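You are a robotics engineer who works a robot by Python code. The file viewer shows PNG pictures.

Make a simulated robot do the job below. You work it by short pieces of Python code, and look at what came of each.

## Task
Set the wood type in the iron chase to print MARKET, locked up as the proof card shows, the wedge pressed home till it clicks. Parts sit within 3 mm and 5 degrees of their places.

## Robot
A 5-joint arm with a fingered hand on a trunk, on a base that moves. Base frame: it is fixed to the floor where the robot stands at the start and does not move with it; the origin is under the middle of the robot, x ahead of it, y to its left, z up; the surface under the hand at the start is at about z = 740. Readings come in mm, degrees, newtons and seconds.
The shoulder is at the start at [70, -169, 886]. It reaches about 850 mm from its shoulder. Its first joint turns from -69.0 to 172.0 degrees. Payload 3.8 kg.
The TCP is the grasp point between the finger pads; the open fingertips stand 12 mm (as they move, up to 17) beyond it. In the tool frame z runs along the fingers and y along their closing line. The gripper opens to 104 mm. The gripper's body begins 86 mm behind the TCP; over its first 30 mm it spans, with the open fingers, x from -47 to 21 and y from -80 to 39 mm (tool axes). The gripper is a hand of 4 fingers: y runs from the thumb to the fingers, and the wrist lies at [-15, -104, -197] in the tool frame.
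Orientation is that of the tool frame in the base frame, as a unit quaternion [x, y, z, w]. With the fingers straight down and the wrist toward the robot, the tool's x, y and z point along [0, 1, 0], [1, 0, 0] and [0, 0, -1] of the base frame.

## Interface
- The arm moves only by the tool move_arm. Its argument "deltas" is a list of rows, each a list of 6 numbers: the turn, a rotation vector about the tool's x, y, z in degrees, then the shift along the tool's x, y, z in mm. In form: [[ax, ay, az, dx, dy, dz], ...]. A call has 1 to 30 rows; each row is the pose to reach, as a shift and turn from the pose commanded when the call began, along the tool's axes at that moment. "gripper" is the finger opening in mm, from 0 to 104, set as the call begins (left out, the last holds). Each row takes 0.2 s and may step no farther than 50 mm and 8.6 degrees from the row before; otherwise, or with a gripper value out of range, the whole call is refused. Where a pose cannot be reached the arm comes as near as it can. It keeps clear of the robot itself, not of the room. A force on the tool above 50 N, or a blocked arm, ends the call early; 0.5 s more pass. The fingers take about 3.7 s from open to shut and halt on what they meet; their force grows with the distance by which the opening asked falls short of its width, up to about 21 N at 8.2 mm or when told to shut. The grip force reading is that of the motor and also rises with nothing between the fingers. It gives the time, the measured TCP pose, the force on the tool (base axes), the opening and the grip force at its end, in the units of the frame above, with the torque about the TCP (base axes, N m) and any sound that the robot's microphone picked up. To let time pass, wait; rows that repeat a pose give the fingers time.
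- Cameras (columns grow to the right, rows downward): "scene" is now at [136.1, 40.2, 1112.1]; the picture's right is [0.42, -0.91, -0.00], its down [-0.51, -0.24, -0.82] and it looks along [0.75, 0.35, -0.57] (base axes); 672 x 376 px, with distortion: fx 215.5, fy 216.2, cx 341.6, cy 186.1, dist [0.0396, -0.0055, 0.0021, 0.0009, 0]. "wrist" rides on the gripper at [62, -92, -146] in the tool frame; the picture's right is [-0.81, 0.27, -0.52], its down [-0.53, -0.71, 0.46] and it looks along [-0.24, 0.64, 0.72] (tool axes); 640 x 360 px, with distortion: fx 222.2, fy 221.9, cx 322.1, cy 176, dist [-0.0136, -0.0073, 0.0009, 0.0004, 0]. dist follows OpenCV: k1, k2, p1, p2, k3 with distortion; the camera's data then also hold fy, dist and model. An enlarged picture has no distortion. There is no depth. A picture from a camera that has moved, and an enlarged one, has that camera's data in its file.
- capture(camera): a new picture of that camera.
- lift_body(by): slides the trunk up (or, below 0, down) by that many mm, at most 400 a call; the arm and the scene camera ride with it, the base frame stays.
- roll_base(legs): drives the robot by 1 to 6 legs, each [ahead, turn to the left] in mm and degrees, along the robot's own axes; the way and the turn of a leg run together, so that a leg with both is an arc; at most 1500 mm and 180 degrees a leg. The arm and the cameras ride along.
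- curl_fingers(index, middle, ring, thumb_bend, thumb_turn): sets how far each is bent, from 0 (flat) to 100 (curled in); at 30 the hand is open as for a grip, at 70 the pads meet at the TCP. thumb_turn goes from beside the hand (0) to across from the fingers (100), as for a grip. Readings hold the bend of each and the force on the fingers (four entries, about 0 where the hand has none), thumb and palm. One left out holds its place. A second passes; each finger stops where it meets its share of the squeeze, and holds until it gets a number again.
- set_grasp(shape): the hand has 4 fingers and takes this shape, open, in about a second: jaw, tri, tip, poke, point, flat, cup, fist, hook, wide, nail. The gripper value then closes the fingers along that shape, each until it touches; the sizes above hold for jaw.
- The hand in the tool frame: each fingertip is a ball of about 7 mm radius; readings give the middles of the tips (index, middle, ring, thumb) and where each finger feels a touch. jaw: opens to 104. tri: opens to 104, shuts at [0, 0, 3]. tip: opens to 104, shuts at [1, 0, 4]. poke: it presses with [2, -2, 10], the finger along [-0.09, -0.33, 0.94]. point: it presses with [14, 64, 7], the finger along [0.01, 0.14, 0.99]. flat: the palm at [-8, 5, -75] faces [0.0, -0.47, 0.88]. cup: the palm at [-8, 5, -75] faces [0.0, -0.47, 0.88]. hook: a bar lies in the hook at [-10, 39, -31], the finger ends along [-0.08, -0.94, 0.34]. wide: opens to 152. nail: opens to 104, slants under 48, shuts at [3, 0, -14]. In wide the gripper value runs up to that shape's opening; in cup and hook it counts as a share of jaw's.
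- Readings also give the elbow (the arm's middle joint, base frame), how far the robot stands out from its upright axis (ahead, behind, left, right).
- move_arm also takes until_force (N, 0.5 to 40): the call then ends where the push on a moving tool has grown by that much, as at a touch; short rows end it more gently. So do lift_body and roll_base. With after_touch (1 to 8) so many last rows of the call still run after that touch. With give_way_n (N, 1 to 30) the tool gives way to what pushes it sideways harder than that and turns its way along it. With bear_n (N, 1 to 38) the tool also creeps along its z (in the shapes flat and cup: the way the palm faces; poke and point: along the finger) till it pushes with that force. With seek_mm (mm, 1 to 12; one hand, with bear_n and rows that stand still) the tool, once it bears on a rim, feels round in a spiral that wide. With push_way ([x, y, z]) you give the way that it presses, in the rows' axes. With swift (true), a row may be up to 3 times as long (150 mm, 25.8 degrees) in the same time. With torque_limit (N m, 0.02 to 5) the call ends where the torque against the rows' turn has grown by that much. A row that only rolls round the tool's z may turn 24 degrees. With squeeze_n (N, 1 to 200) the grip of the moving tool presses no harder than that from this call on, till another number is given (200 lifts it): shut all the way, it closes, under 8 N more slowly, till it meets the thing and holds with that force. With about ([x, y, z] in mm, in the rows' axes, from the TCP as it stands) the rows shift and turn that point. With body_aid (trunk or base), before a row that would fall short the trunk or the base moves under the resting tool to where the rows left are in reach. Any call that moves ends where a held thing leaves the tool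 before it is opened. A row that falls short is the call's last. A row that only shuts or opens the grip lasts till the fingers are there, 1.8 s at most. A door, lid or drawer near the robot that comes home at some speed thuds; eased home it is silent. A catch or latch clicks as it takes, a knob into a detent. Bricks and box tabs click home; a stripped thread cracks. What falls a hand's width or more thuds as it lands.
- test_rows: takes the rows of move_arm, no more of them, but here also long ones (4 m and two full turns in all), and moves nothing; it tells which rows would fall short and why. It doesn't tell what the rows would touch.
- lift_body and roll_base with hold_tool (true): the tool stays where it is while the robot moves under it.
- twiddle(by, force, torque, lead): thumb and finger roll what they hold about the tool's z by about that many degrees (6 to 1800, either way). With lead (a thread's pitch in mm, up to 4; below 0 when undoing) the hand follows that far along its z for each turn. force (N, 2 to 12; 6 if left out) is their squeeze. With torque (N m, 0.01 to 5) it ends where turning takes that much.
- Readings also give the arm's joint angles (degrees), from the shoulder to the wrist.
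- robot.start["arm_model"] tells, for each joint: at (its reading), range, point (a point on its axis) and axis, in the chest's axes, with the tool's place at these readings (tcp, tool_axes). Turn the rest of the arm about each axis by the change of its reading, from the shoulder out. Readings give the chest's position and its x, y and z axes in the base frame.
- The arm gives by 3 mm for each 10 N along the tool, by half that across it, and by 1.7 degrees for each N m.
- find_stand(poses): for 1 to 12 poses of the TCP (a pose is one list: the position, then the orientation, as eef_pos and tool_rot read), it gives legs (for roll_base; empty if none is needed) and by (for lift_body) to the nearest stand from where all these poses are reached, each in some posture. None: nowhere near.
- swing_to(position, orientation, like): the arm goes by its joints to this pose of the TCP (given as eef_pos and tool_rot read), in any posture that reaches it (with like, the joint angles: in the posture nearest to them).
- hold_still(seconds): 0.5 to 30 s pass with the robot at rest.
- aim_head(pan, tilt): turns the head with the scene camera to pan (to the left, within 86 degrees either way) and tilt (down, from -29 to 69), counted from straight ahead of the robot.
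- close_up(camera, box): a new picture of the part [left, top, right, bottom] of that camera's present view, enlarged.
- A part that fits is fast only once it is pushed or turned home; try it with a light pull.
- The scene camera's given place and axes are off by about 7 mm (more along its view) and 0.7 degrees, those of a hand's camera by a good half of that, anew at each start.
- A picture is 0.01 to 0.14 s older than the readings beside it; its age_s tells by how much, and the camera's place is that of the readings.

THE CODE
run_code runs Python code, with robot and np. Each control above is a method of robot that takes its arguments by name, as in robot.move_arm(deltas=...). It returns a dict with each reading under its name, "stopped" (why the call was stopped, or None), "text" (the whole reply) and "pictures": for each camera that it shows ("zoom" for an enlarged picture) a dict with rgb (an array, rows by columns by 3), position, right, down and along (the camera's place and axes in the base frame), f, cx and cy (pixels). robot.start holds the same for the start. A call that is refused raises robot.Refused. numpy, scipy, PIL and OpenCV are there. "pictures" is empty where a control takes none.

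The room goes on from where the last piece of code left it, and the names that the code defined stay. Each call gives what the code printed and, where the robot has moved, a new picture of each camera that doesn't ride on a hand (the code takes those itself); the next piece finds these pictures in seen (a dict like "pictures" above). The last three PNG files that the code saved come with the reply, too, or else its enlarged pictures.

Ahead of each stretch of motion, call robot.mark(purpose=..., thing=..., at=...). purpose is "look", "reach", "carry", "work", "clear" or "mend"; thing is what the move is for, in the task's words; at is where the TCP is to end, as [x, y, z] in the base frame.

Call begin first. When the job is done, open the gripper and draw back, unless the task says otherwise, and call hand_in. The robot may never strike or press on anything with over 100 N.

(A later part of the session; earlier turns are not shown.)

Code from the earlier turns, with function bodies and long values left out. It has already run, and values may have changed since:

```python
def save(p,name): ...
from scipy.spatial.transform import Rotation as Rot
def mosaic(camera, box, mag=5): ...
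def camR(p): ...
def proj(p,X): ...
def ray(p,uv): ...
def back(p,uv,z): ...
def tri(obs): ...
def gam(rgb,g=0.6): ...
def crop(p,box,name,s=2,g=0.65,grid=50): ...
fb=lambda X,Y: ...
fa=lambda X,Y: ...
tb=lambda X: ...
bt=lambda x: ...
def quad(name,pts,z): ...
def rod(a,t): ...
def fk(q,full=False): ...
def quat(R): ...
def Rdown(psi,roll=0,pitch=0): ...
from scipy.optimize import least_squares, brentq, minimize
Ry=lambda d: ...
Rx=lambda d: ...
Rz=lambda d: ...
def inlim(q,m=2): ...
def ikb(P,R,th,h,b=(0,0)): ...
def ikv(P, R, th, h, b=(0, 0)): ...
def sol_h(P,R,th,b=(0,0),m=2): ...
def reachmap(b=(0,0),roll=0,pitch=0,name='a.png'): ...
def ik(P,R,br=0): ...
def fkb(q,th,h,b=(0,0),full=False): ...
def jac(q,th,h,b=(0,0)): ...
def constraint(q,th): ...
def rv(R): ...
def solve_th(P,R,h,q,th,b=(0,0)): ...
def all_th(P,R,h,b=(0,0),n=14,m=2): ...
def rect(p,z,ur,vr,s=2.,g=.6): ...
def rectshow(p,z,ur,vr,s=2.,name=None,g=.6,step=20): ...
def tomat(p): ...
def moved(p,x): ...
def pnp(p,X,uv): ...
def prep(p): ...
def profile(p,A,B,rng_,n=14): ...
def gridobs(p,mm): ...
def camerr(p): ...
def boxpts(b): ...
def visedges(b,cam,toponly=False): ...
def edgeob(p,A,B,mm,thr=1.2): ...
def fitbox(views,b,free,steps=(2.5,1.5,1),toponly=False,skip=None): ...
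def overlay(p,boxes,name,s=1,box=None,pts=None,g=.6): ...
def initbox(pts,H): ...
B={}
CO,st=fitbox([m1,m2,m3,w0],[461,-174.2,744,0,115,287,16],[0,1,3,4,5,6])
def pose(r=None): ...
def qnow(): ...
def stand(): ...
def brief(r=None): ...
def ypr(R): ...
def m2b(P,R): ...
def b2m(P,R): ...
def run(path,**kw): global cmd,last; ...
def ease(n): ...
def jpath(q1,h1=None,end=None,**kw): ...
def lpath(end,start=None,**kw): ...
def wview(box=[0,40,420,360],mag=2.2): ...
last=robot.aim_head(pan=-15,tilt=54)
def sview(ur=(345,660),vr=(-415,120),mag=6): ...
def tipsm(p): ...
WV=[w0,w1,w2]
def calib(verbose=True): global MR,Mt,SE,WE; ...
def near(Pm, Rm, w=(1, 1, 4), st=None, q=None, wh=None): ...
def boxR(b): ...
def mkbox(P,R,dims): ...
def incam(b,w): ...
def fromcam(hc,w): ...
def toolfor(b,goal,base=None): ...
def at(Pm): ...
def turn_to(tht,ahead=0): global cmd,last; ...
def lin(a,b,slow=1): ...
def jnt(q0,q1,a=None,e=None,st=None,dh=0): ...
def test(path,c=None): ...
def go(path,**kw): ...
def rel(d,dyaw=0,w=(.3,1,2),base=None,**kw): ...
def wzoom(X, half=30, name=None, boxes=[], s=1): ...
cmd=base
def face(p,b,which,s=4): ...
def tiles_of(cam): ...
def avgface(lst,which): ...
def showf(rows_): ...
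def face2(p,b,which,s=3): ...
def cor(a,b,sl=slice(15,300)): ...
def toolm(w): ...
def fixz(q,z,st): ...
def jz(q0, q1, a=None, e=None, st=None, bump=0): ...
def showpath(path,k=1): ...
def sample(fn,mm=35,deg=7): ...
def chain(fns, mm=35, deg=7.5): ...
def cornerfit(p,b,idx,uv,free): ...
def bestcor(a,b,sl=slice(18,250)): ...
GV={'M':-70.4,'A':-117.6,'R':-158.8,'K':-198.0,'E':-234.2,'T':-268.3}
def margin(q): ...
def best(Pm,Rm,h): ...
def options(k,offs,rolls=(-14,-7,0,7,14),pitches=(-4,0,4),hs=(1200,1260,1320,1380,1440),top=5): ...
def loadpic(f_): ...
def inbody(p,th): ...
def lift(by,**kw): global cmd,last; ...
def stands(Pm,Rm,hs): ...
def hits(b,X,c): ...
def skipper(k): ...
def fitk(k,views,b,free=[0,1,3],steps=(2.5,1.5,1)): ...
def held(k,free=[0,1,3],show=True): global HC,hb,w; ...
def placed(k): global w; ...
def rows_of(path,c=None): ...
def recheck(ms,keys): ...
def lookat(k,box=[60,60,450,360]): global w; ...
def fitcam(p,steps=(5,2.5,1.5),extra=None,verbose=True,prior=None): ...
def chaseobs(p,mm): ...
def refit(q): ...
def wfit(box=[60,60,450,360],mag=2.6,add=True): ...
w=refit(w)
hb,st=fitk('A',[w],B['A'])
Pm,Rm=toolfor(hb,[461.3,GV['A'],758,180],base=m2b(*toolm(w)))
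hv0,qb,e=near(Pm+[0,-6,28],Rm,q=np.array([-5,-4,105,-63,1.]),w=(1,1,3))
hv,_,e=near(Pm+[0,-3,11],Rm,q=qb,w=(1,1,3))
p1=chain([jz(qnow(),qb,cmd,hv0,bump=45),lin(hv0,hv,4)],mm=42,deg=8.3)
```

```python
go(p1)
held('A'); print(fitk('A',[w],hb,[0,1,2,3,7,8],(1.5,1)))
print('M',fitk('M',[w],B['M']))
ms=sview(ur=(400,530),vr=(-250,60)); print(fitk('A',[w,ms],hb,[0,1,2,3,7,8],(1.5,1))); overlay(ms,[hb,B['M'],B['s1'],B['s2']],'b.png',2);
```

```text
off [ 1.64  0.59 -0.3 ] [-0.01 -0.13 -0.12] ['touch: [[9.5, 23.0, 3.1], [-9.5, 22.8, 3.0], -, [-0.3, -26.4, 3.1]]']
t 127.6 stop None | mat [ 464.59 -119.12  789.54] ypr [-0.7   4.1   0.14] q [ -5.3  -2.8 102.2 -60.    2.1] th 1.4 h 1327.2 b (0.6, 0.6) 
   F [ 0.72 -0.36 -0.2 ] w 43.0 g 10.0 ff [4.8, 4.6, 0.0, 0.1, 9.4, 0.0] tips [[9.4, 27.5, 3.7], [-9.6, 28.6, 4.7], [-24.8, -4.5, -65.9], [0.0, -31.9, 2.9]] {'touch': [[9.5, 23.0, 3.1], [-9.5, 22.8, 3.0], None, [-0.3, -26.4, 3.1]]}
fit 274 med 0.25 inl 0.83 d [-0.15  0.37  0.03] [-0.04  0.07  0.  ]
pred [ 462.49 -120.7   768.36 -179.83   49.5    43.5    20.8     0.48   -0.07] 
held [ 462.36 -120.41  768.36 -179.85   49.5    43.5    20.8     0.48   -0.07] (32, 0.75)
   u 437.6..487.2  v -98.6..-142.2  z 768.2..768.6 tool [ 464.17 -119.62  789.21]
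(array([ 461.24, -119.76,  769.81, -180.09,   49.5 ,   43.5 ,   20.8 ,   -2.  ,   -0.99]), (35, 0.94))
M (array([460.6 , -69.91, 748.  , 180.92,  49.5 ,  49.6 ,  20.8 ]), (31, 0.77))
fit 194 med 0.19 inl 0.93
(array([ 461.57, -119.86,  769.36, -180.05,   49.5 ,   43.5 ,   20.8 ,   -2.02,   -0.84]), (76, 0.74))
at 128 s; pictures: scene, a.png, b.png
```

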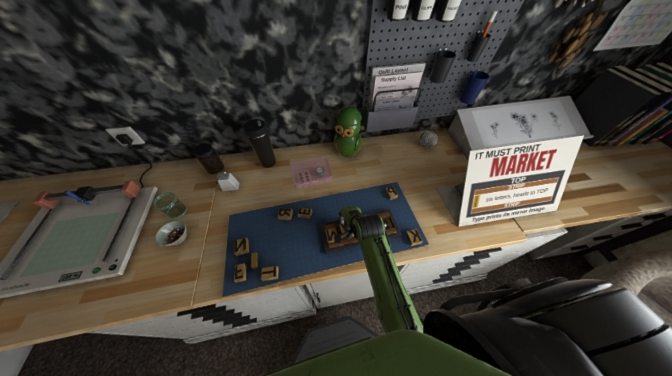

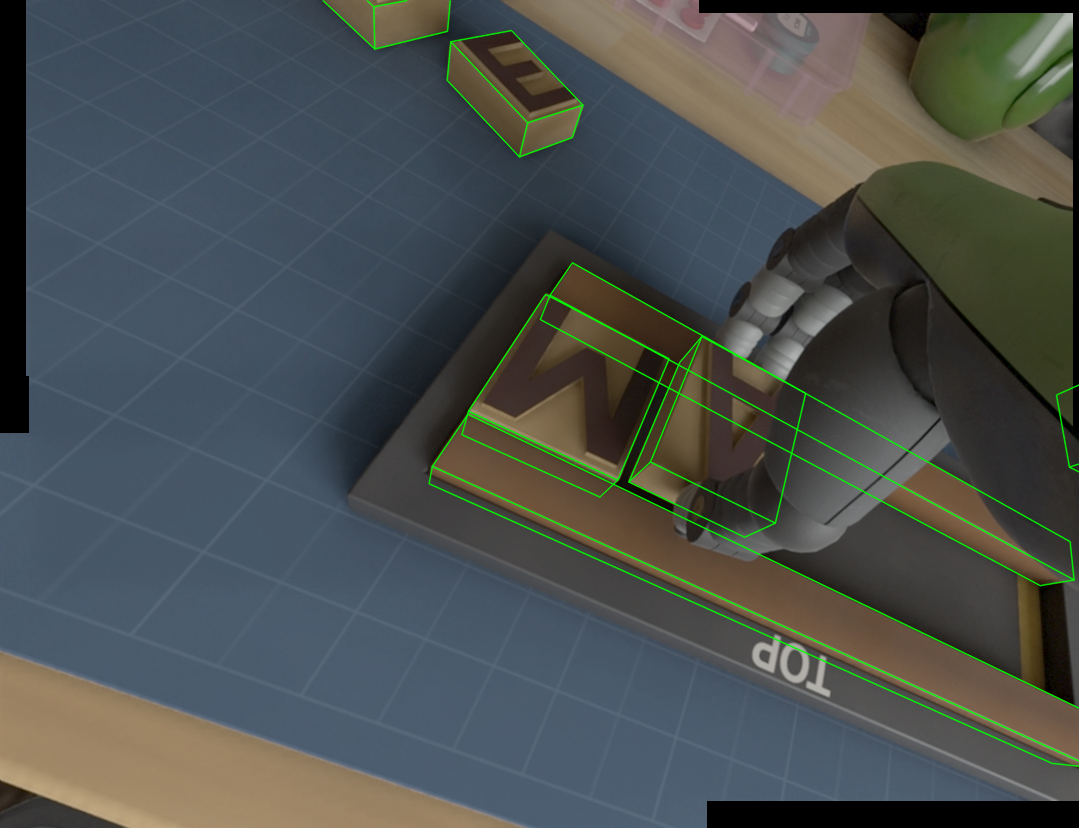

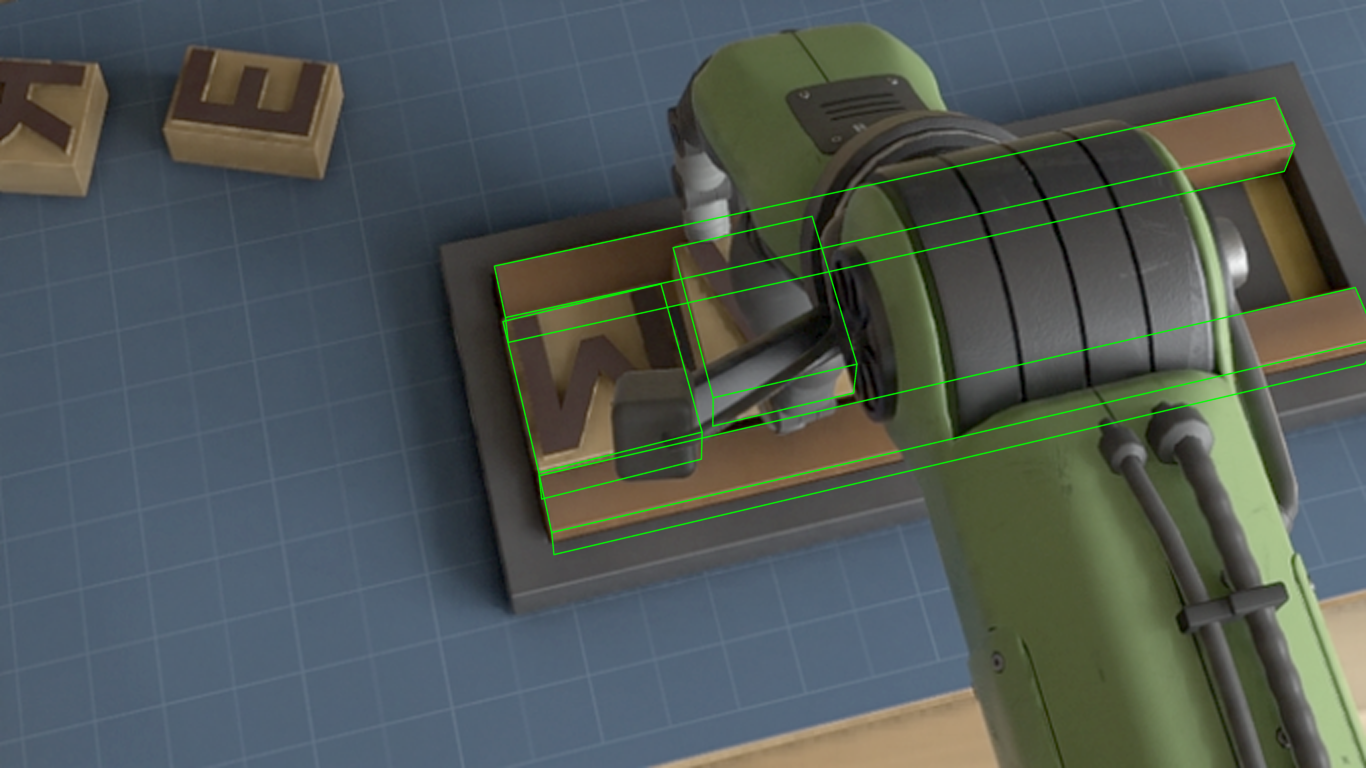

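```python
GV={'M':-70,'A':-117.1,'R':-158.2,'K':-197.3,'E':-233.4,'T':-267.4}
hb,_=fitk('A',[w,ms],hb,[0,1,2,3,7,8],(1.5,1)); HC=incam(hb,w)
du=461.2-hb[0]-.2; dv=GV['A']-hb[1]
go([rel([du,dv*f_,-z],0,w=(1,1,3)) for f_,z in((.2,1.5),(.35,4),(.5,7),(.8,9.5),(1,10.3))],until_force=2.5)
held('A')
```

```text
off [ 0.16 -0.92 -0.2 ] [-0.01 -0.33 -0.26] ['touch: [[8.5, 22.7, 3.5], [-8.3, 22.7, 4.1], -, [-0.5, -26.8, 3.1]]']
t 129.1 stop None | mat [ 462.53 -117.87  779.34] ypr [-0.54  4.1   0.13] q [ -5.5  -3.  100.4 -58.    2. ] th 1.4 h 1327.2 b (0.6, 0.6) 
   F [-0.31 -0.63 -0.2 ] w 42.9 g 9.9 ff [4.9, 4.7, 0.0, 0.1, 9.4, 0.0] tips [[9.4, 27.5, 3.7], [-9.6, 28.6, 4.7], [-24.8, -4.5, -65.9], [0.0, -31.9, 2.9]] {'touch': [[8.5, 22.7, 3.5], [-8.3, 22.7, 4.1], None, [-0.5, -26.8, 3.1]]}
fit 265 med 0.24 inl 0.83 d [ 0.09 -0.01 -0.74] [ 0.08  0.02 -0.08]
pred [ 460.3  -117.83  759.54 -179.99   49.5    43.5    20.8    -2.13   -0.87] 
held [ 460.27 -117.84  759.54 -179.7    49.5    43.5    20.8    -2.13   -0.87] (22, 0.95)
   u 435.4..485.1  v -96.0..-139.7  z 758.4..760.7 tool [ 462.9  -117.63  779.37]
at 129 s; pictures: scene, a.png
```

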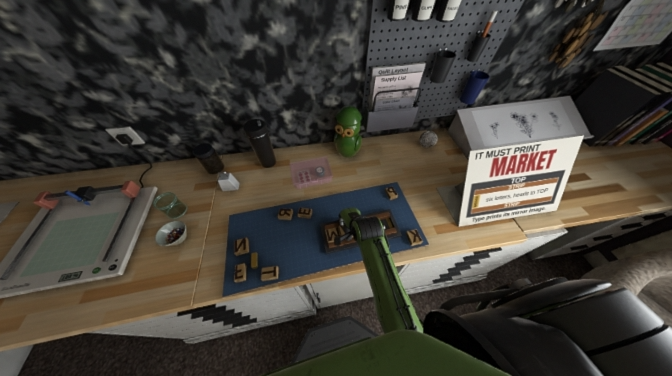

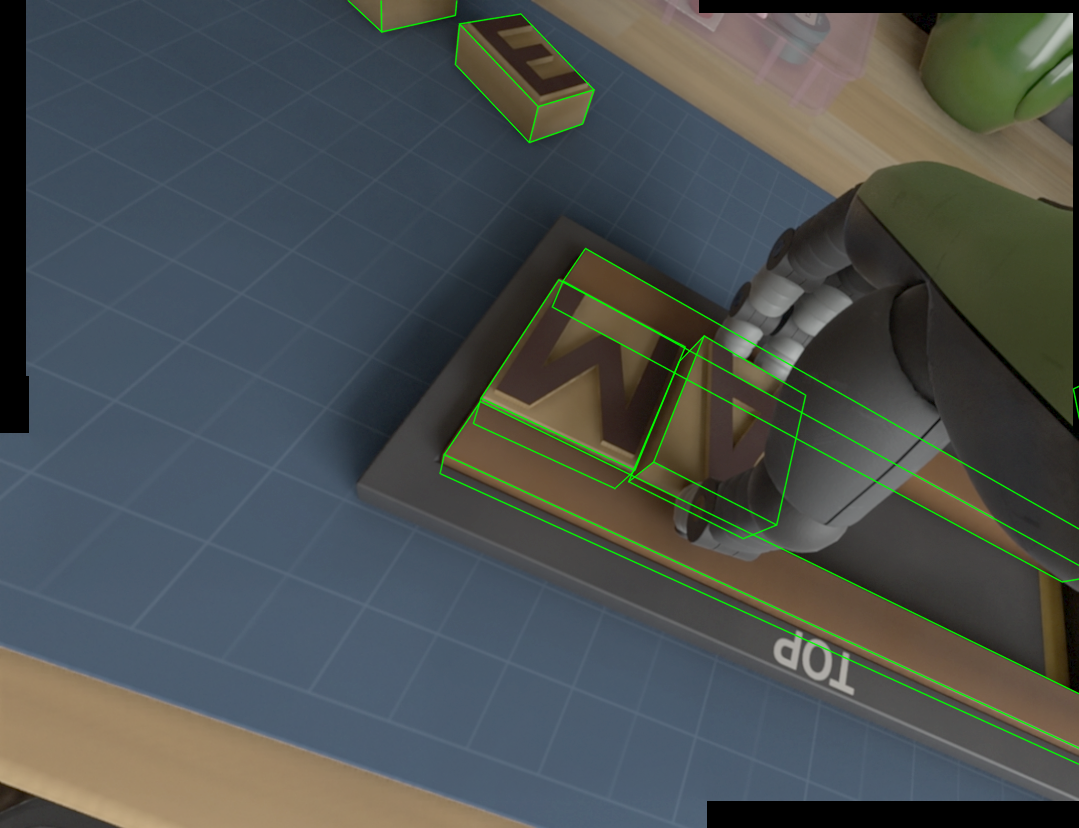

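```python
go([rel([.6,1.0,-1.2],0,w=(1,1,3))],until_force=3)
robot.mark(purpose='clear',thing='letter A',at=at([463,-117,810]))
go([cmd],gripper=60)
placed('A')
for ro in (0,5,-5):
    print(ro); stands([*B['R'][:2],764],Rdown(B['R'][3]+179,ro),(1300,1327)); print('  place'); stands([461.3,-158,778],Rdown(-1,ro),(1300,1327))
```

```text
off [ 1.48 -0.76 -0.2 ] [-0.02 -0.42 -0.26] ['touch: [[9.0, 23.1, 3.5], [-9.0, 24.2, 5.5], -, [-0.3, -27.1, 2.5]]']
t 129.7 stop None | mat [ 464.46 -116.71  778.14] ypr [-0.54  4.1   0.13] q [ -5.3  -3.   99.9 -57.7   2. ] th 1.4 h 1327.3 b (0.6, 0.6) 
   F [ 0.62  1.25 -0.7 ] w 42.9 g 10.1 ff [4.8, 5.3, 0.0, 0.1, 9.7, 0.1] tips [[9.4, 27.5, 3.7], [-9.6, 28.6, 4.7], [-24.8, -4.5, -65.9], [0.0, -31.9, 2.9]] {'touch': [[9.0, 23.1, 3.5], [-9.0, 24.2, 5.5], None, [-0.3, -27.1, 2.5]]}
off [ 1.66 -0.4   0.5 ] [ 0.05 -0.32 -0.35] ['mean force: [0.08, 0.01, 0.24]']
t 131.6 stop None | mat [ 464.64 -116.35  778.84] ypr [-0.45  4.2   0.19] q [ -5.3  -3.1  99.9 -57.7   2. ] th 1.4 h 1327.2 b (0.5, 0.5) 
   F [ 0.49 -0.13  0.3 ] w 60.2 g 0.0 ff [0.0, 0.3, 0.0, 0.0, 0.0, 0.1] tips [[9.5, 36.8, 3.7], [-8.3, 36.3, 4.2], [-24.6, -7.3, -56.4], [0.0, -37.9, 3.5]] {'mean force': [0.08, 0.01, 0.24]}
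fit 260 med 0.22 inl 0.82 d [-0.28 -1.07 -0.43] [-0.01  0.07  0.05]
placed A [ 460.63 -116.7   748.    181.21   49.5    43.5    20.8 ] (12, 0.92) free fit (array([ 460.83, -116.37,  747.95,  181.12,   49.5 ,   43.5 ,   20.8 ,   -0.76,    0.58]), (22, 1.0))
0
1300 th 55.2 [  31.   23.   46. -111.  146.] [ 0.06  0.08 -0.04] [-0.85  0.43 -0.31]
1327 th 56.4 [  32.   23.   37. -104.  146.] [ 0.08  0.09 -0.06] [-0.89  0.36 -0.27]
  place
1300 th 2.1 [ -6.   3. 107. -63.   4.] [ 0.   -0.09  0.  ] [ 0.07  0.83 -0.55]
1300 th 31.7 [-35.  41. 116. -55.  65.] [ 0.08 -0.02  0.03] [ 0.94  0.27 -0.22]
1327 th 2.9 [ -7.   3. 102. -58.   5.] [ 0.   -0.09  0.  ] [ 0.09  0.83 -0.56]
1327 th 27.9 [-28.  33. 110. -53.  52.] [ 0.06 -0.04  0.03] [ 0.82  0.46 -0.34]
5
1300 th 57.3 [  26.   24.   53. -112.  150.] [ 0.04  0.09 -0.04] [-0.78  0.51 -0.36]
1327 th 58.4 [  27.   24.   45. -105.  151.] [ 0.05  0.09 -0.05] [-0.81  0.48 -0.34]
  place
1300 th 33.6 [-40.  47. 115. -48.  76.] [0.08 0.02 0.01] [ 1.    0.05 -0.08]
1300 th -17.1 [  1. -16.  96. -63. -19.] [-0.02 -0.09 -0.03] [-0.3   0.8  -0.52]
1327 th -20.2 [  2. -18.  88. -57. -22.] [-0.02 -0.08 -0.03] [-0.36  0.78 -0.52]
1327 th 33.0 [-36.  41. 110. -45.  69.] [0.08 0.   0.01] [ 0.97  0.19 -0.17]
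-5
1300 th 53.4 [  36.   22.   38. -109.  142.] [ 0.08  0.08 -0.05] [-0.92  0.31 -0.24]
1327 th 55.2 [  39.   23.   25. -100.  142.] [ 0.13  0.1  -0.09] [-0.99  0.06 -0.08]
  place
at 132 s; pictures: scene, a.png
```

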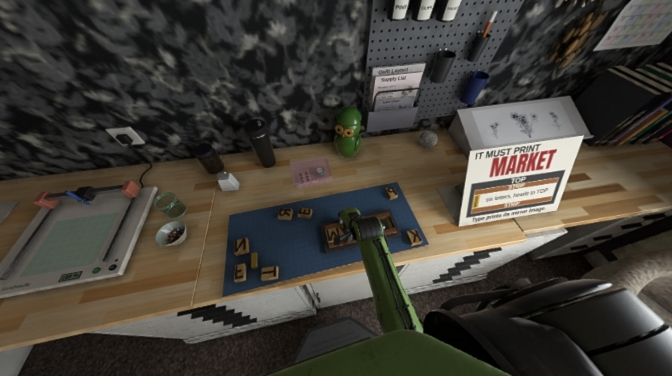

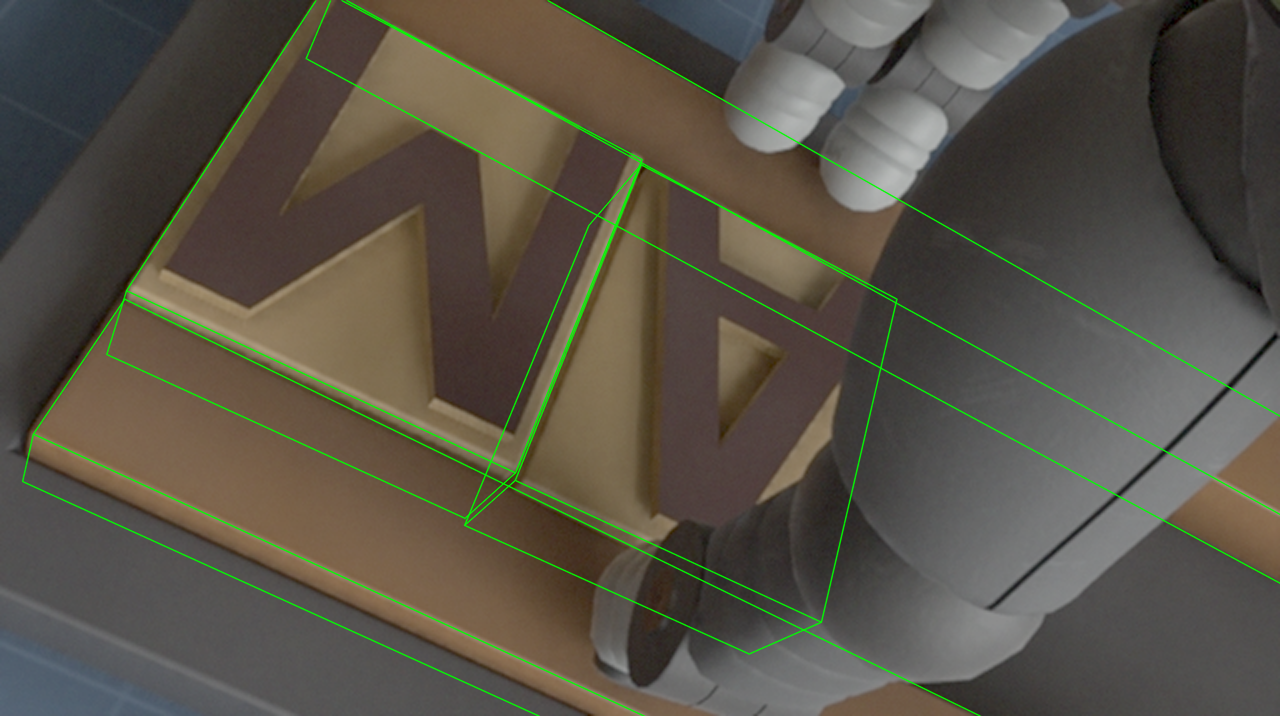

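```python
def plan_transit(Ph,Rh,qg,tht,upz=30,zmid=835,wts=(.5,1,3),f=None):
    st0=stand(); st1=(26.5+tht,)+st0[1:]; Pc,Rc=b2m(*cmd)
    up,qa,e=near(Pc+[0,0,upz],Rc,w=(1,1,3)) if upz else (cmd,qnow(),0); hv,qb,e2=near(Ph,Rh,st=st1,q=np.array(qg,float),w=wts); print('up',qa,e,'hover',qb,e2)
    def length(f):
        qm=fixz(qa+f*(qb-qa),zmid+6,st0) if f>0 else qa
        a=[fkb(qa+s*(qm-qa),*st0)[0] for s in np.linspace(0,1,8)]+[fkb(qm,st0[0]+s*(st1[0]-st0[0]),*st0[1:])[0] for s in np.linspace(0,1,8)]+[fkb(qm+s*(qb-qm),*st1)[0] for s in np.linspace(0,1,8)]
        a=tb(np.array(a)); return np.linalg.norm(np.diff(a,axis=0),axis=1).sum()+3*max(0,-400-a[:,1].min())+3*max(0,a[:,1].max()-300),qm,a
    if f is None: f=min((length(f)[0],f) for f in (.1,.2,.3,.4,.5,.6,.7,.8,.9))[1]
    _,qm,a=length(f); print('f',f,'mid',a[7],a[15])
    p1=chain(([lin(cmd,up,2.6)] if upz else [])+([jz(qa,qm,up)] if f>0 else []),mm=42,deg=8.2); print(len(p1),test(p1) if p1 else ''); showpath(p1,2) if p1 else 0
    showpath(chain([jz(qm,qb,st=st1,bump=15)],mm=42,deg=8.2),2)
    return dict(p1=p1,tht=tht,Ph=Ph,Rh=Rh,qb=qb,wts=wts)
def do_transit(pl,down=None,**kw):
    if pl['p1']: go(pl['p1'])
    turn_to(pl['tht'])
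    hv,qb,e=near(pl['Ph'],pl['Rh'],q=pl['qb'],w=pl['wts']); print(qb,e)
    fns=[jz(qnow(),qb,cmd,hv,bump=15)]
    if down is not None: fns.append(lin(hv,near(pl['Ph']+down,pl['Rh'],q=qb,w=pl['wts'])[0],4))
    go(chain(fns,mm=42,deg=8.2),**kw)
Rp=Rdown(B['R'][3]+179.3,2); Pp=np.array([*B['R'][:2],763.8]); stands(Pp,Rp,(1327,))
pl=plan_transit(Pp+[0,0,23],Rp,[30,23,46,-110,148],57.3)
```

```text
1327 th 57.3 [  30.   24.   41. -104.  148.] [ 0.07  0.09 -0.05] [-0.86  0.42 -0.3 ]
up [ -5.55  -3.37 106.2  -63.7    2.27] [ 0.01  0.18 -0.01  0.  ] hover [  28.43   24.3    47.23 -110.72  147.86] [-1.33  0.18 -0.01  0.  ]
f 0.3 mid [ 458.4  -172.33  841.  ] [400.1  282.62 841.  ]
10 every row is in reach
[[ 463.  -116.   796.6   -0.8    4.6    0.2]
 [ 462.6 -123.4  812.6   -6.6    7.1    4. ]
 [ 462.2 -140.2  820.9  -19.4    9.5   11.5]
 [ 462.1 -159.1  828.9  -32.9    9.1   18. ]
 [ 462.  -174.3  834.6  -43.2    7.6   21.7]]
[[ 410.7  278.7  834.6    8.5    6.7   22.9]
 [ 436.7  268.6  834.1   -6.7    2.7   25.6]
 [ 464.1  254.1  832.4  -21.8   -1.8   25.6]
 [ 492.2  235.5  828.8  -37.    -5.6   23.2]
 [ 520.2  213.1  823.1  -52.5   -8.    18.9]
 [ 546.6  186.8  815.4  -68.    -8.4   13.3]
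 [ 569.8  156.7  806.   -83.3   -6.5    7.5]
 [ 587.9  122.8  795.3  -97.9   -2.3    2.1]
 [ 596.9   95.2  786.8 -108.3    2.2   -1.3]]
at 132 s; pictures: scene
```

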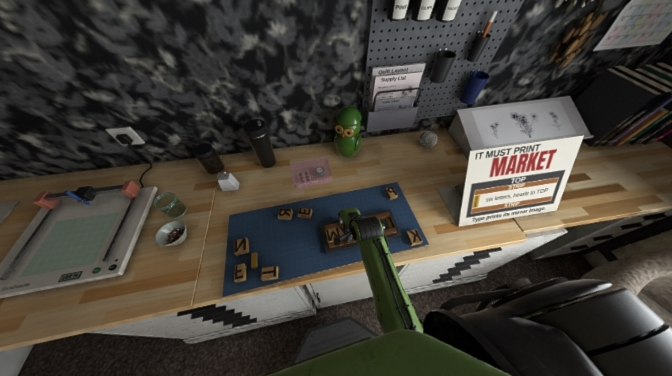

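```python
robot.mark(purpose='reach',thing='letter R',at=at(Pp))
do_transit(pl)
b2=lookat('R')
```

```text
off [ 0.82 -0.31  1.  ] [ 0.2   0.03 -0.1 ] []
t 134.1 stop None | mat [ 462.84 -174.58  835.64] ypr [-43.09   7.62  21.9 ] q [  5.2   5.5 104.2 -93.3  45.7] th 1.4 h 1327.2 b (0.6, 0.6) 
   F [-1.07 -0.36  0.3 ] w 60.3 g 0.0 ff [0.0, 0.1, 0.1, 0.1, 0.0, 0.0] tips [[9.5, 36.8, 3.7], [-9.2, 36.7, 3.1], [-24.6, -7.3, -56.4], [0.0, -37.9, 3.5]] {}
[]
t 137.1 stop None | mat [403.82 279.48 835.64] ypr [12.54  7.63 21.77] q [  5.1   5.5 104.3 -93.3  45.8] th 57.1 h 1327.2 b (0.8, 0.6) 
   F [-0.58  0.18  0.9 ] w 60.3 g 0.0 ff [0.1, 0.1, 0.1, 0.0, 0.0, 0.1] tips [[9.5, 36.8, 3.7], [-9.2, 36.7, 3.1], [-24.6, -7.3, -56.4], [0.0, -37.9, 3.5]] {}
[  28.37   24.15   47.55 -110.74  147.84] [-1.1   0.15 -0.01  0.  ]
off [ 3.26 -0.68 -0.06] [ 0.14 -0.04  0.2 ] []
t 141.3 stop None | mat [600.18  94.51 786.74] ypr [-108.48    2.12   -0.95] q [  28.9   24.3   46.6 -110.1  147.7] th 57.1 h 1327.2 b (0.8, 0.8) 
   F [-0.4  -0.13 -0.3 ] w 60.3 g 0.1 ff [0.0, 0.0, 0.1, 0.1, 0.1, 0.1] tips [[9.5, 36.8, 3.7], [-9.2, 36.7, 3.1], [-24.6, -7.3, -56.4], [0.0, -37.9, 3.5]] {}
fit 320 med 0.22 inl 0.79 d [ 0.02  0.03 -0.83] [-0.02  0.25 -0.05]
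R moved [-0.1   0.2   0.47] (34, 0.79)
tool [598.17  95.05 786.53] [-108.4     2.03   -1.02] block-tool [-1.35  0.34] in tool [-2.15 -0.28 21.66]
at 141 s; pictures: scene, a.png
```

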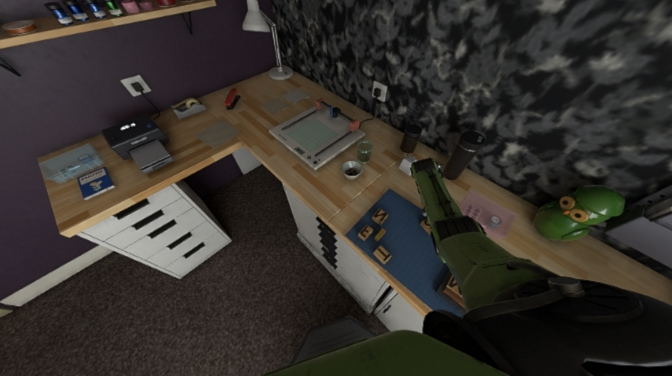

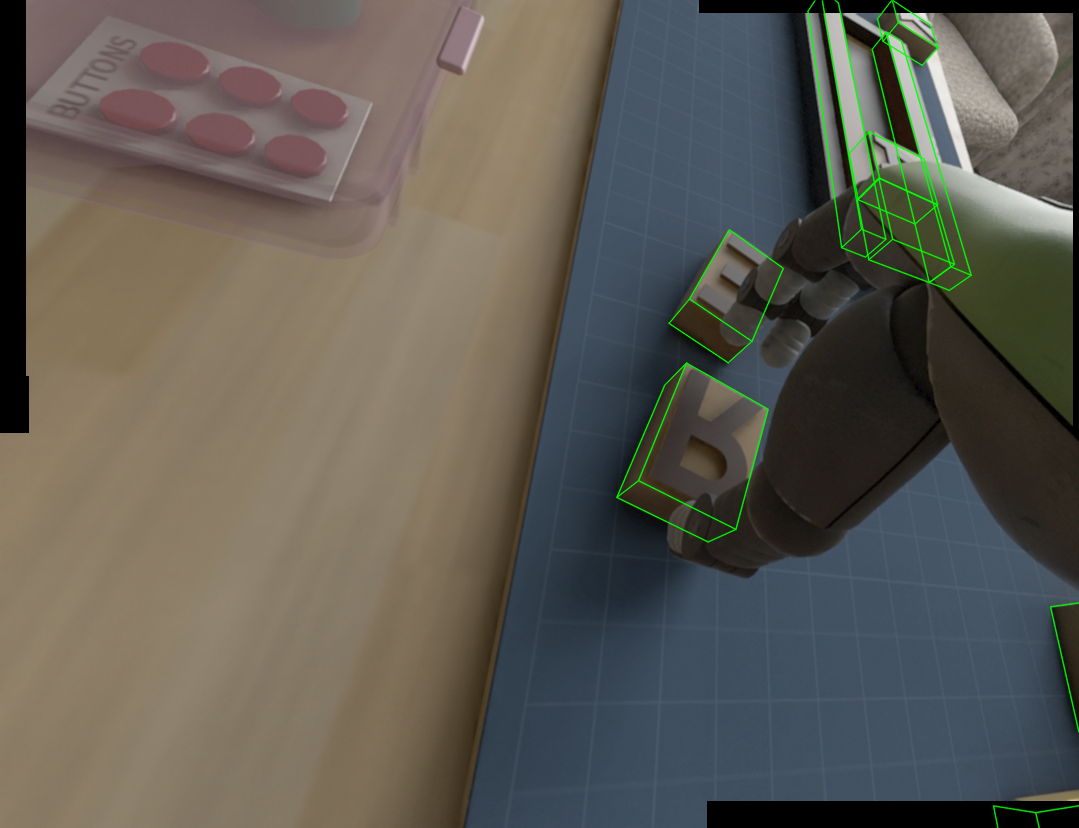

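```python
def grab(k,b2,zg=763.8,wts=(.5,1,3),sq=10):
    global hb,HC
    P,R=toolm(w); d=np.r_[b2[:2]-P[:2],0]; dz=zg-P[2]
    go([rel(d*f_+[0,0,dz*g_],0,w=wts) for f_,g_ in((.6,.15),(1,.4),(1,.65),(1,.87),(1,1))],until_force=4)
    if last['stopped']: return
    go([cmd],gripper=0,squeeze_n=sq)
    hb=lookat(k); HC=incam(hb,w)
grab('R',b2)
Pm,Rm=toolfor(hb,[461.2,GV['R'],758,180],base=m2b(*toolm(w))); print(Pm,ypr(Rm)); stands(Pm,Rm,(1327,))
pl=plan_transit(Pm+[0,-6,28],Rm,[-32,37,110,-50,60],30.5)
```

```text
off [2.51 0.59 0.87] [ 0.15 -0.26  0.21] []
t 143.4 stop None | mat [598.08  96.12 764.94] ypr [-108.5     1.74    0.22] q [  30.4   23.5   39.9 -104.2  148. ] th 57.1 h 1327.3 b (0.8, 0.7) 
   F [-0.    0.22 -0.3 ] w 60.3 g 0.1 ff [0.0, 0.1, 0.0, 0.0, 0.0, 0.0] tips [[9.5, 36.8, 3.7], [-9.2, 36.7, 3.1], [-24.6, -7.3, -56.4], [0.0, -37.9, 3.5]] {}
off [2.37 0.32 0.97] [ 0.15 -0.26  0.21] ['mean force: [-0.02, -0.22, 0.1]', 'touch: [[8.6, 24.7, 3.8], [-8.5, 24.3, 3.9], -, [-0.3, -25.4, 2.7]]']
t 144.9 stop None | mat [597.94  95.85 765.04] ypr [-108.5     1.74    0.22] q [  30.4   23.5   39.9 -104.2  148. ] th 57.1 h 1327.2 b (0.7, 0.6) 
   F [-0.27 -0.31  0.  ] w 43.0 g 9.6 ff [5.0, 5.0, 0.0, 0.0, 9.9, 0.0] tips [[9.2, 28.8, 4.6], [-9.8, 29.8, 4.3], [-25.5, -6.6, -61.4], [0.2, -31.7, 2.8]] {'mean force': [-0.02, -0.22, 0.1], 'touch': [[8.6, 24.7, 3.8], [-8.5, 24.3, 3.9], None, [-0.3, -25.4, 2.7]]}
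fit 265 med 0.24 inl 0.8 d [ 0.38  0.42 -0.82] [ 0.09  0.1  -0.04]
R moved [0.82 2.11 0.35] (29, 0.9)
tool [596.61  95.85 764.15] [-108.54    1.6    -0.01] block-tool [1.13 1.45] in tool [ 0.63 -1.74 -0.63]
[ 462.92 -158.85  778.15] [-1.3   1.6  -0.01]
1327 th -5.3 [ -3.  -5.  97. -58.  -5.] [-0.01 -0.09 -0.01] [-0.09  0.83 -0.55]
1327 th 30.7 [-32.  37. 110. -50.  60.] [ 0.07 -0.02  0.03] [ 0.9   0.34 -0.27]
up [  27.35   24.27   50.76 -112.79  148.19] [-1.2   0.7  -0.06  0.  ] hover [-35.1   42.16 115.42 -52.54  65.67] [-0.95 -0.06  0.01  0.  ]
f 0.9 mid [517.21  57.7  841.  ] [ 488.39 -179.31  841.  ]
19 every row is in reach
[[ 595.6   95.5  770.5 -108.3    2.1   -0.2]
 [ 595.6   95.5  794.1 -108.2    2.7   -1.1]
 [ 619.4   68.5  800.6  -93.3    4.6    1.8]
 [ 630.6   50.3  806.4  -78.     6.6    2.3]
 [ 631.9   40.   811.8  -62.4    7.8    1.4]
 [ 624.2   36.3  816.8  -46.8    7.8   -0.2]
 [ 607.9   37.7  821.7  -31.2    6.6   -1.6]
 [ 583.3   42.6  826.5  -15.7    4.9   -2.4]
 [ 550.7   49.8  831.2   -0.3    3.    -2.4]
 [ 520.9   55.7  834.6   11.3    1.9   -2.1]]
[[ 484.7 -175.3  838.2  -11.4    1.5   -2.1]
 [ 462.9 -164.9  806.2   -1.3    1.5   -1. ]]
at 145 s; pictures: scene, a.png
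```

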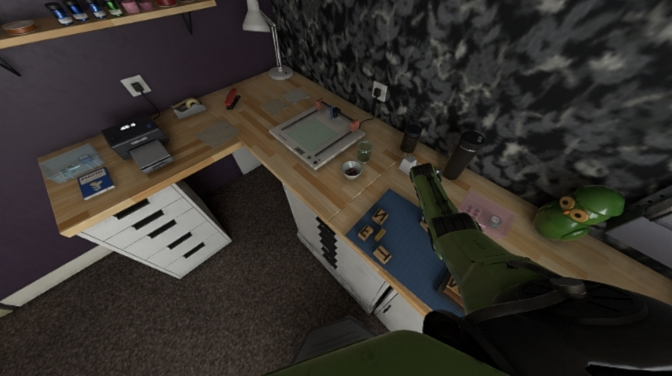

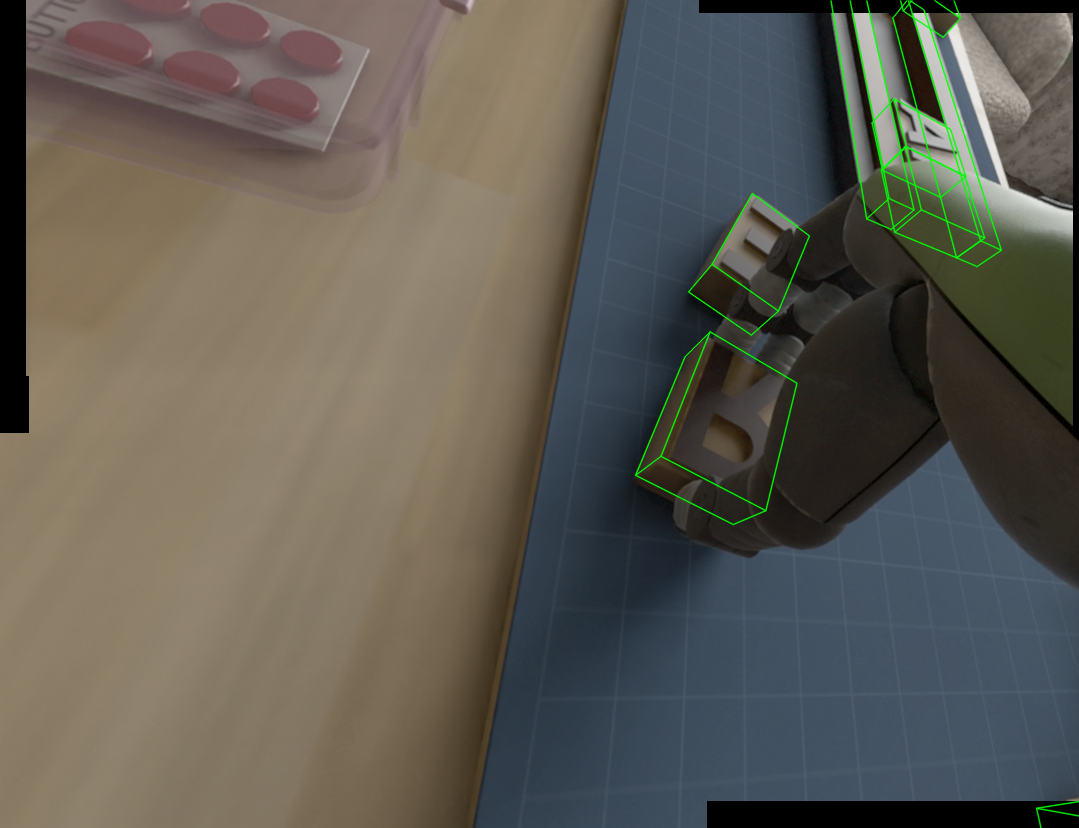

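```python
robot.mark(purpose='carry',thing='letter R',at=at(Pm))
do_transit(pl,down=np.array([0,3,-17]))
def held2(k):
    global hb,HC,ms
    held(k); h1=fitk(k,[w],hb,[0,1,2,3,7,8],(1.5,1)); print('6dof',h1)
    ms=sview(ur=(400,530),vr=(hb[1]-70,hb[1]+200)); h2=fitk(k,[w,ms],hb,[0,1,2,3,7,8],(1.5,1)); print('both',h2); overlay(ms,[hb]+[b for n,b in B.items() if n!=k],'b.png',1.6); return h1[0],h2[0]
h1,h2=held2('R')
```

```text
off [ 2.38  1.48 -0.4 ] [-0.22 -0.05  0.17] ['touch: [[8.7, 23.2, 3.7], [-8.8, 23.7, 4.4], -, [1.8, -26.1, 2.9]]']
t 149.4 stop None | mat [523.33  57.21 834.24] ypr [11.15  1.88 -2.27] q [-30.7  45.2 117.1 -64.9  77.9] th 57.1 h 1327.2 b (0.9, 0.8) 
   F [0.04 0.31 0.1 ] w 43.1 g 10.5 ff [5.1, 4.8, 0.1, 0.1, 10.0, 0.0] tips [[9.8, 28.3, 4.4], [-9.8, 29.8, 4.3], [-25.5, -3.6, -65.8], [0.2, -31.7, 2.8]] {'touch': [[8.7, 23.2, 3.7], [-8.8, 23.7, 4.4], None, [1.8, -26.1, 2.9]]}
['touch: [[9.2, 24.2, 4.3], [-8.8, 24.3, 3.7], -, [0.7, -26.4, 3.7]]']
t 151.3 stop None | mat [ 492.54 -184.04  835.14] ypr [-15.78   1.92  -2.13] q [-30.8  45.2 117.1 -64.9  77.9] th 30.1 h 1327.2 b (0.8, 0.9) 
   F [ 0.4  -0.31  0.5 ] w 43.1 g 9.9 ff [5.2, 4.8, 0.0, 0.0, 9.9, 0.0] tips [[9.8, 28.3, 4.4], [-9.8, 29.8, 4.3], [-25.5, -3.6, -65.8], [0.2, -31.7, 2.8]] {'touch': [[9.2, 24.2, 4.3], [-8.8, 24.3, 3.7], None, [0.7, -26.4, 3.7]]}
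[-34.6   41.55 115.4  -52.6   64.62] [-1.11 -0.08  0.01  0.  ]
off [-1.48 -1.19 -0.91] [ 0.04 -0.    0.05] ['touch: [[9.0, 23.2, 3.5], [-8.4, 23.8, 4.0], -, [1.1, -25.8, 2.9]]']
t 153.4 stop None | mat [ 461.45 -163.04  788.24] ypr [-1.36  1.55 -0.51] q [-32.8  38.1 111.9 -50.8  61.1] th 30.1 h 1327.2 b (0.8, 0.5) 
   F [ 0.18  0.13 -1.6 ] w 43.1 g 10.2 ff [5.0, 4.8, 0.0, 0.1, 10.0, 0.0] tips [[9.8, 28.3, 4.4], [-9.8, 29.8, 4.3], [-25.5, -3.6, -65.8], [0.2, -31.7, 2.8]] {'touch': [[9.0, 23.2, 3.5], [-8.4, 23.8, 4.0], None, [1.1, -25.8, 2.9]]}
fit 276 med 0.27 inl 0.86 d [ 0.24 -0.5   0.16] [-0.08  0.09 -0.07]
pred [ 459.99 -161.89  768.04  179.94   49.5    37.6    20.8     0.05    0.46] 
held [ 459.77 -161.89  768.04  179.79   49.5    37.6    20.8     0.05    0.46] (30, 0.8)
   u 434.9..484.6  v -143.0..-180.8  z 767.8..768.3 tool [ 461.55 -162.57  788.22]
6dof (array([ 459.48, -161.6 ,  768.34,  179.96,   49.5 ,   37.6 ,   20.8 ,   -2.05,   -0.25]), (33, 0.88))
fit 268 med 0.22 inl 0.96
both (array([ 459.92, -162.13,  767.53,  180.28,   49.5 ,   37.6 ,   20.8 ,    1.65,   -0.83]), (72, 0.74))
at 153 s; pictures: scene, a.png, b.png
```

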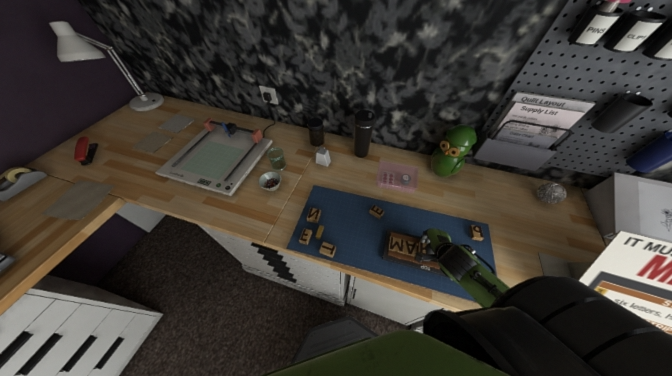

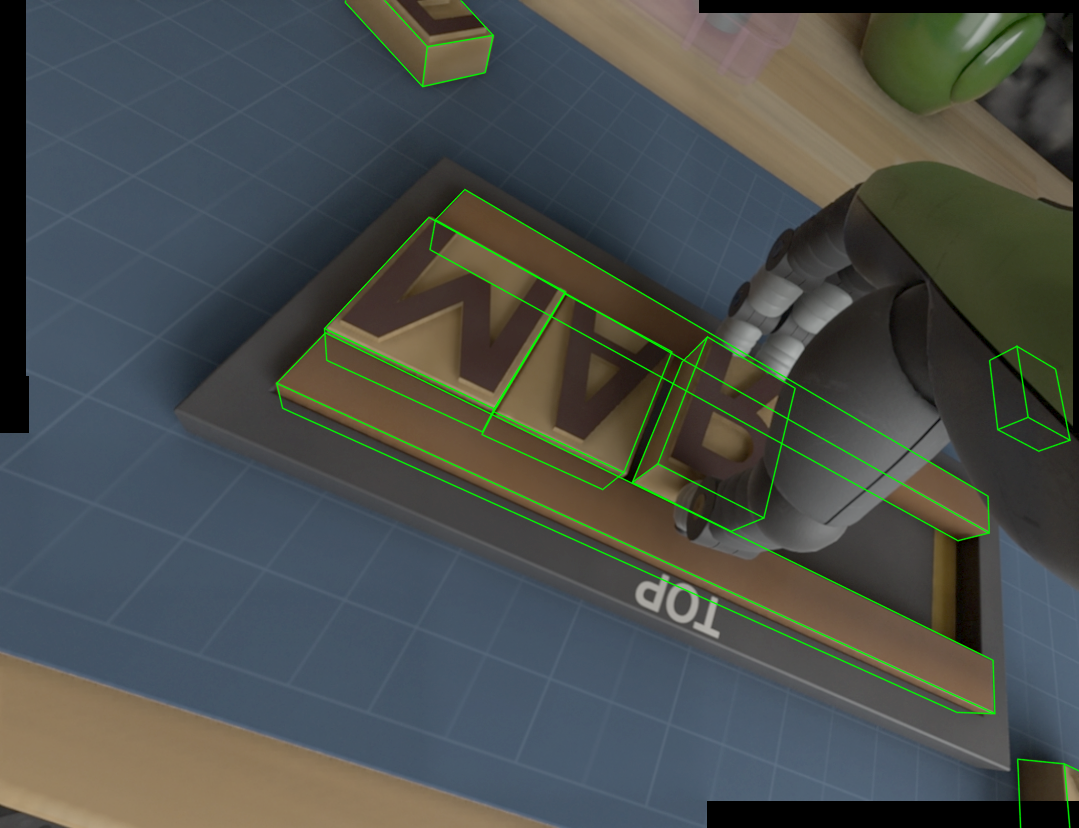

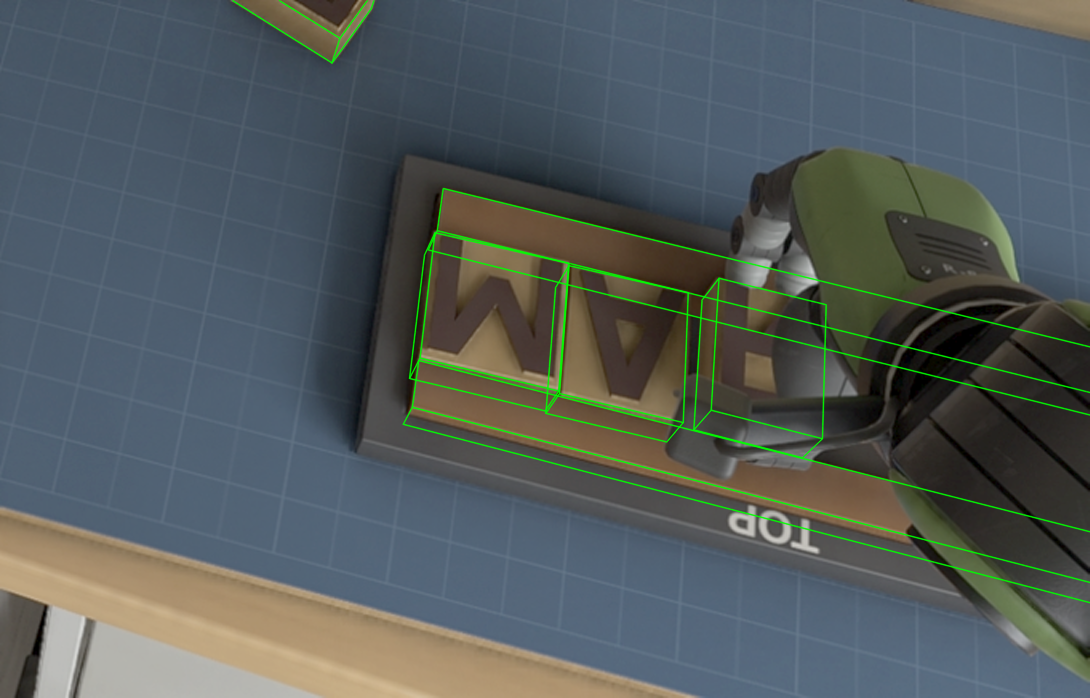

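```python
UC=461.2
def insert(k,zt=778.3,wts=(.5,1,3)):
    dy=(180-hb[3]+180)%360-180
    for it in range(2):
        du=UC-hb[0]; dy=(180-hb[3]+180)%360-180
        if abs(du)<.6 and abs(dy)<.9: break
        go([rel([du*.75,(GV[k]-2-hb[1])*.7,0],dy*.9,w=wts)]); held(k,show=False)
    du=UC-hb[0]; dv=GV[k]-hb[1]; dz=toolm(w)[0][2]-zt; dy=(180-hb[3]+180)%360-180
    if abs(du)>1: print('not centred'); return
    go([rel([du*.6,dv*f_,-dz*z],dy*.7,w=wts) for f_,z in((.1,.15),(.25,.4),(.45,.68),(.7,.9),(.9,1))],until_force=2.5)
    held(k)
insert('R')
```

```text
off [-0.41 -0.09  0.99] [0.04 0.07 0.24] ['touch: [[9.0, 24.3, 4.4], [-9.1, 24.1, 4.2], -, [1.5, -26.3, 3.2]]']
t 154.1 stop None | mat [ 463.59 -160.76  790.14] ypr [-1.36  1.61 -0.61] q [-32.4  38.  111.9 -51.1  60.8] th 30.1 h 1327.2 b (0.8, 0.5) 
   F [ 0.36  0.05 -0.4 ] w 43.1 g 10.1 ff [5.1, 4.8, 0.1, 0.0, 10.0, 0.0] tips [[9.8, 28.3, 4.4], [-9.8, 29.8, 4.3], [-25.5, -3.6, -65.8], [0.2, -31.7, 2.8]] {'touch': [[9.0, 24.3, 4.4], [-9.1, 24.1, 4.2], None, [1.5, -26.3, 3.2]]}
fit 277 med 0.26 inl 0.84 d [-0.25 -0.58 -0.21] [ 0.03  0.1  -0.04]
pred [ 461.72 -160.6   768.81  179.8    49.5    37.6    20.8     0.08    0.59] 
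held [ 461.66 -160.64  768.81  179.82   49.5    37.6    20.8     0.08    0.59] (31, 0.77)
   u 436.9..486.5  v -141.8..-179.5  z 768.5..769.1 tool [ 463.46 -161.28  789.01]
off [-0.8  -2.74  0.3 ] [-0.12 -0.09 -0.3 ] ['touch: [[8.6, 23.2, 3.8], [-9.6, 23.8, 5.0], -, [2.6, -26.3, 2.6]]']
t 155.6 stop None | mat [ 462.92 -161.21  778.74] ypr [-0.69  1.48 -0.42] q [-31.6  36.3 109.8 -49.3  58.8] th 30.1 h 1327.2 b (0.8, 0.5) 
   F [-0.31 -0.18 -1.  ] w 43.4 g 10.0 ff [5.6, 4.2, 0.0, 0.0, 9.9, 0.0] tips [[9.0, 29.4, 3.9], [-9.8, 29.8, 4.3], [-25.5, -3.6, -65.8], [2.3, -32.5, 2.8]] {'touch': [[8.6, 23.2, 3.8], [-9.6, 23.8, 5.0], None, [2.6, -26.3, 2.6]]}
fit 246 med 0.27 inl 0.83 d [ 0.46 -0.63  0.32] [0.06 0.01 0.03]
pred [ 460.91 -158.6   758.11 -179.6    49.5    37.6    20.8    -0.03    0.39] 
held [ 461.2  -156.35  758.11 -182.74   49.5    37.6    20.8    -0.03    0.39] (20, 0.85)
   u 435.6..486.8  v -136.4..-176.3  z 757.9..758.3 tool [ 462.81 -159.32  778.33]
at 156 s; pictures: scene, a.png
```

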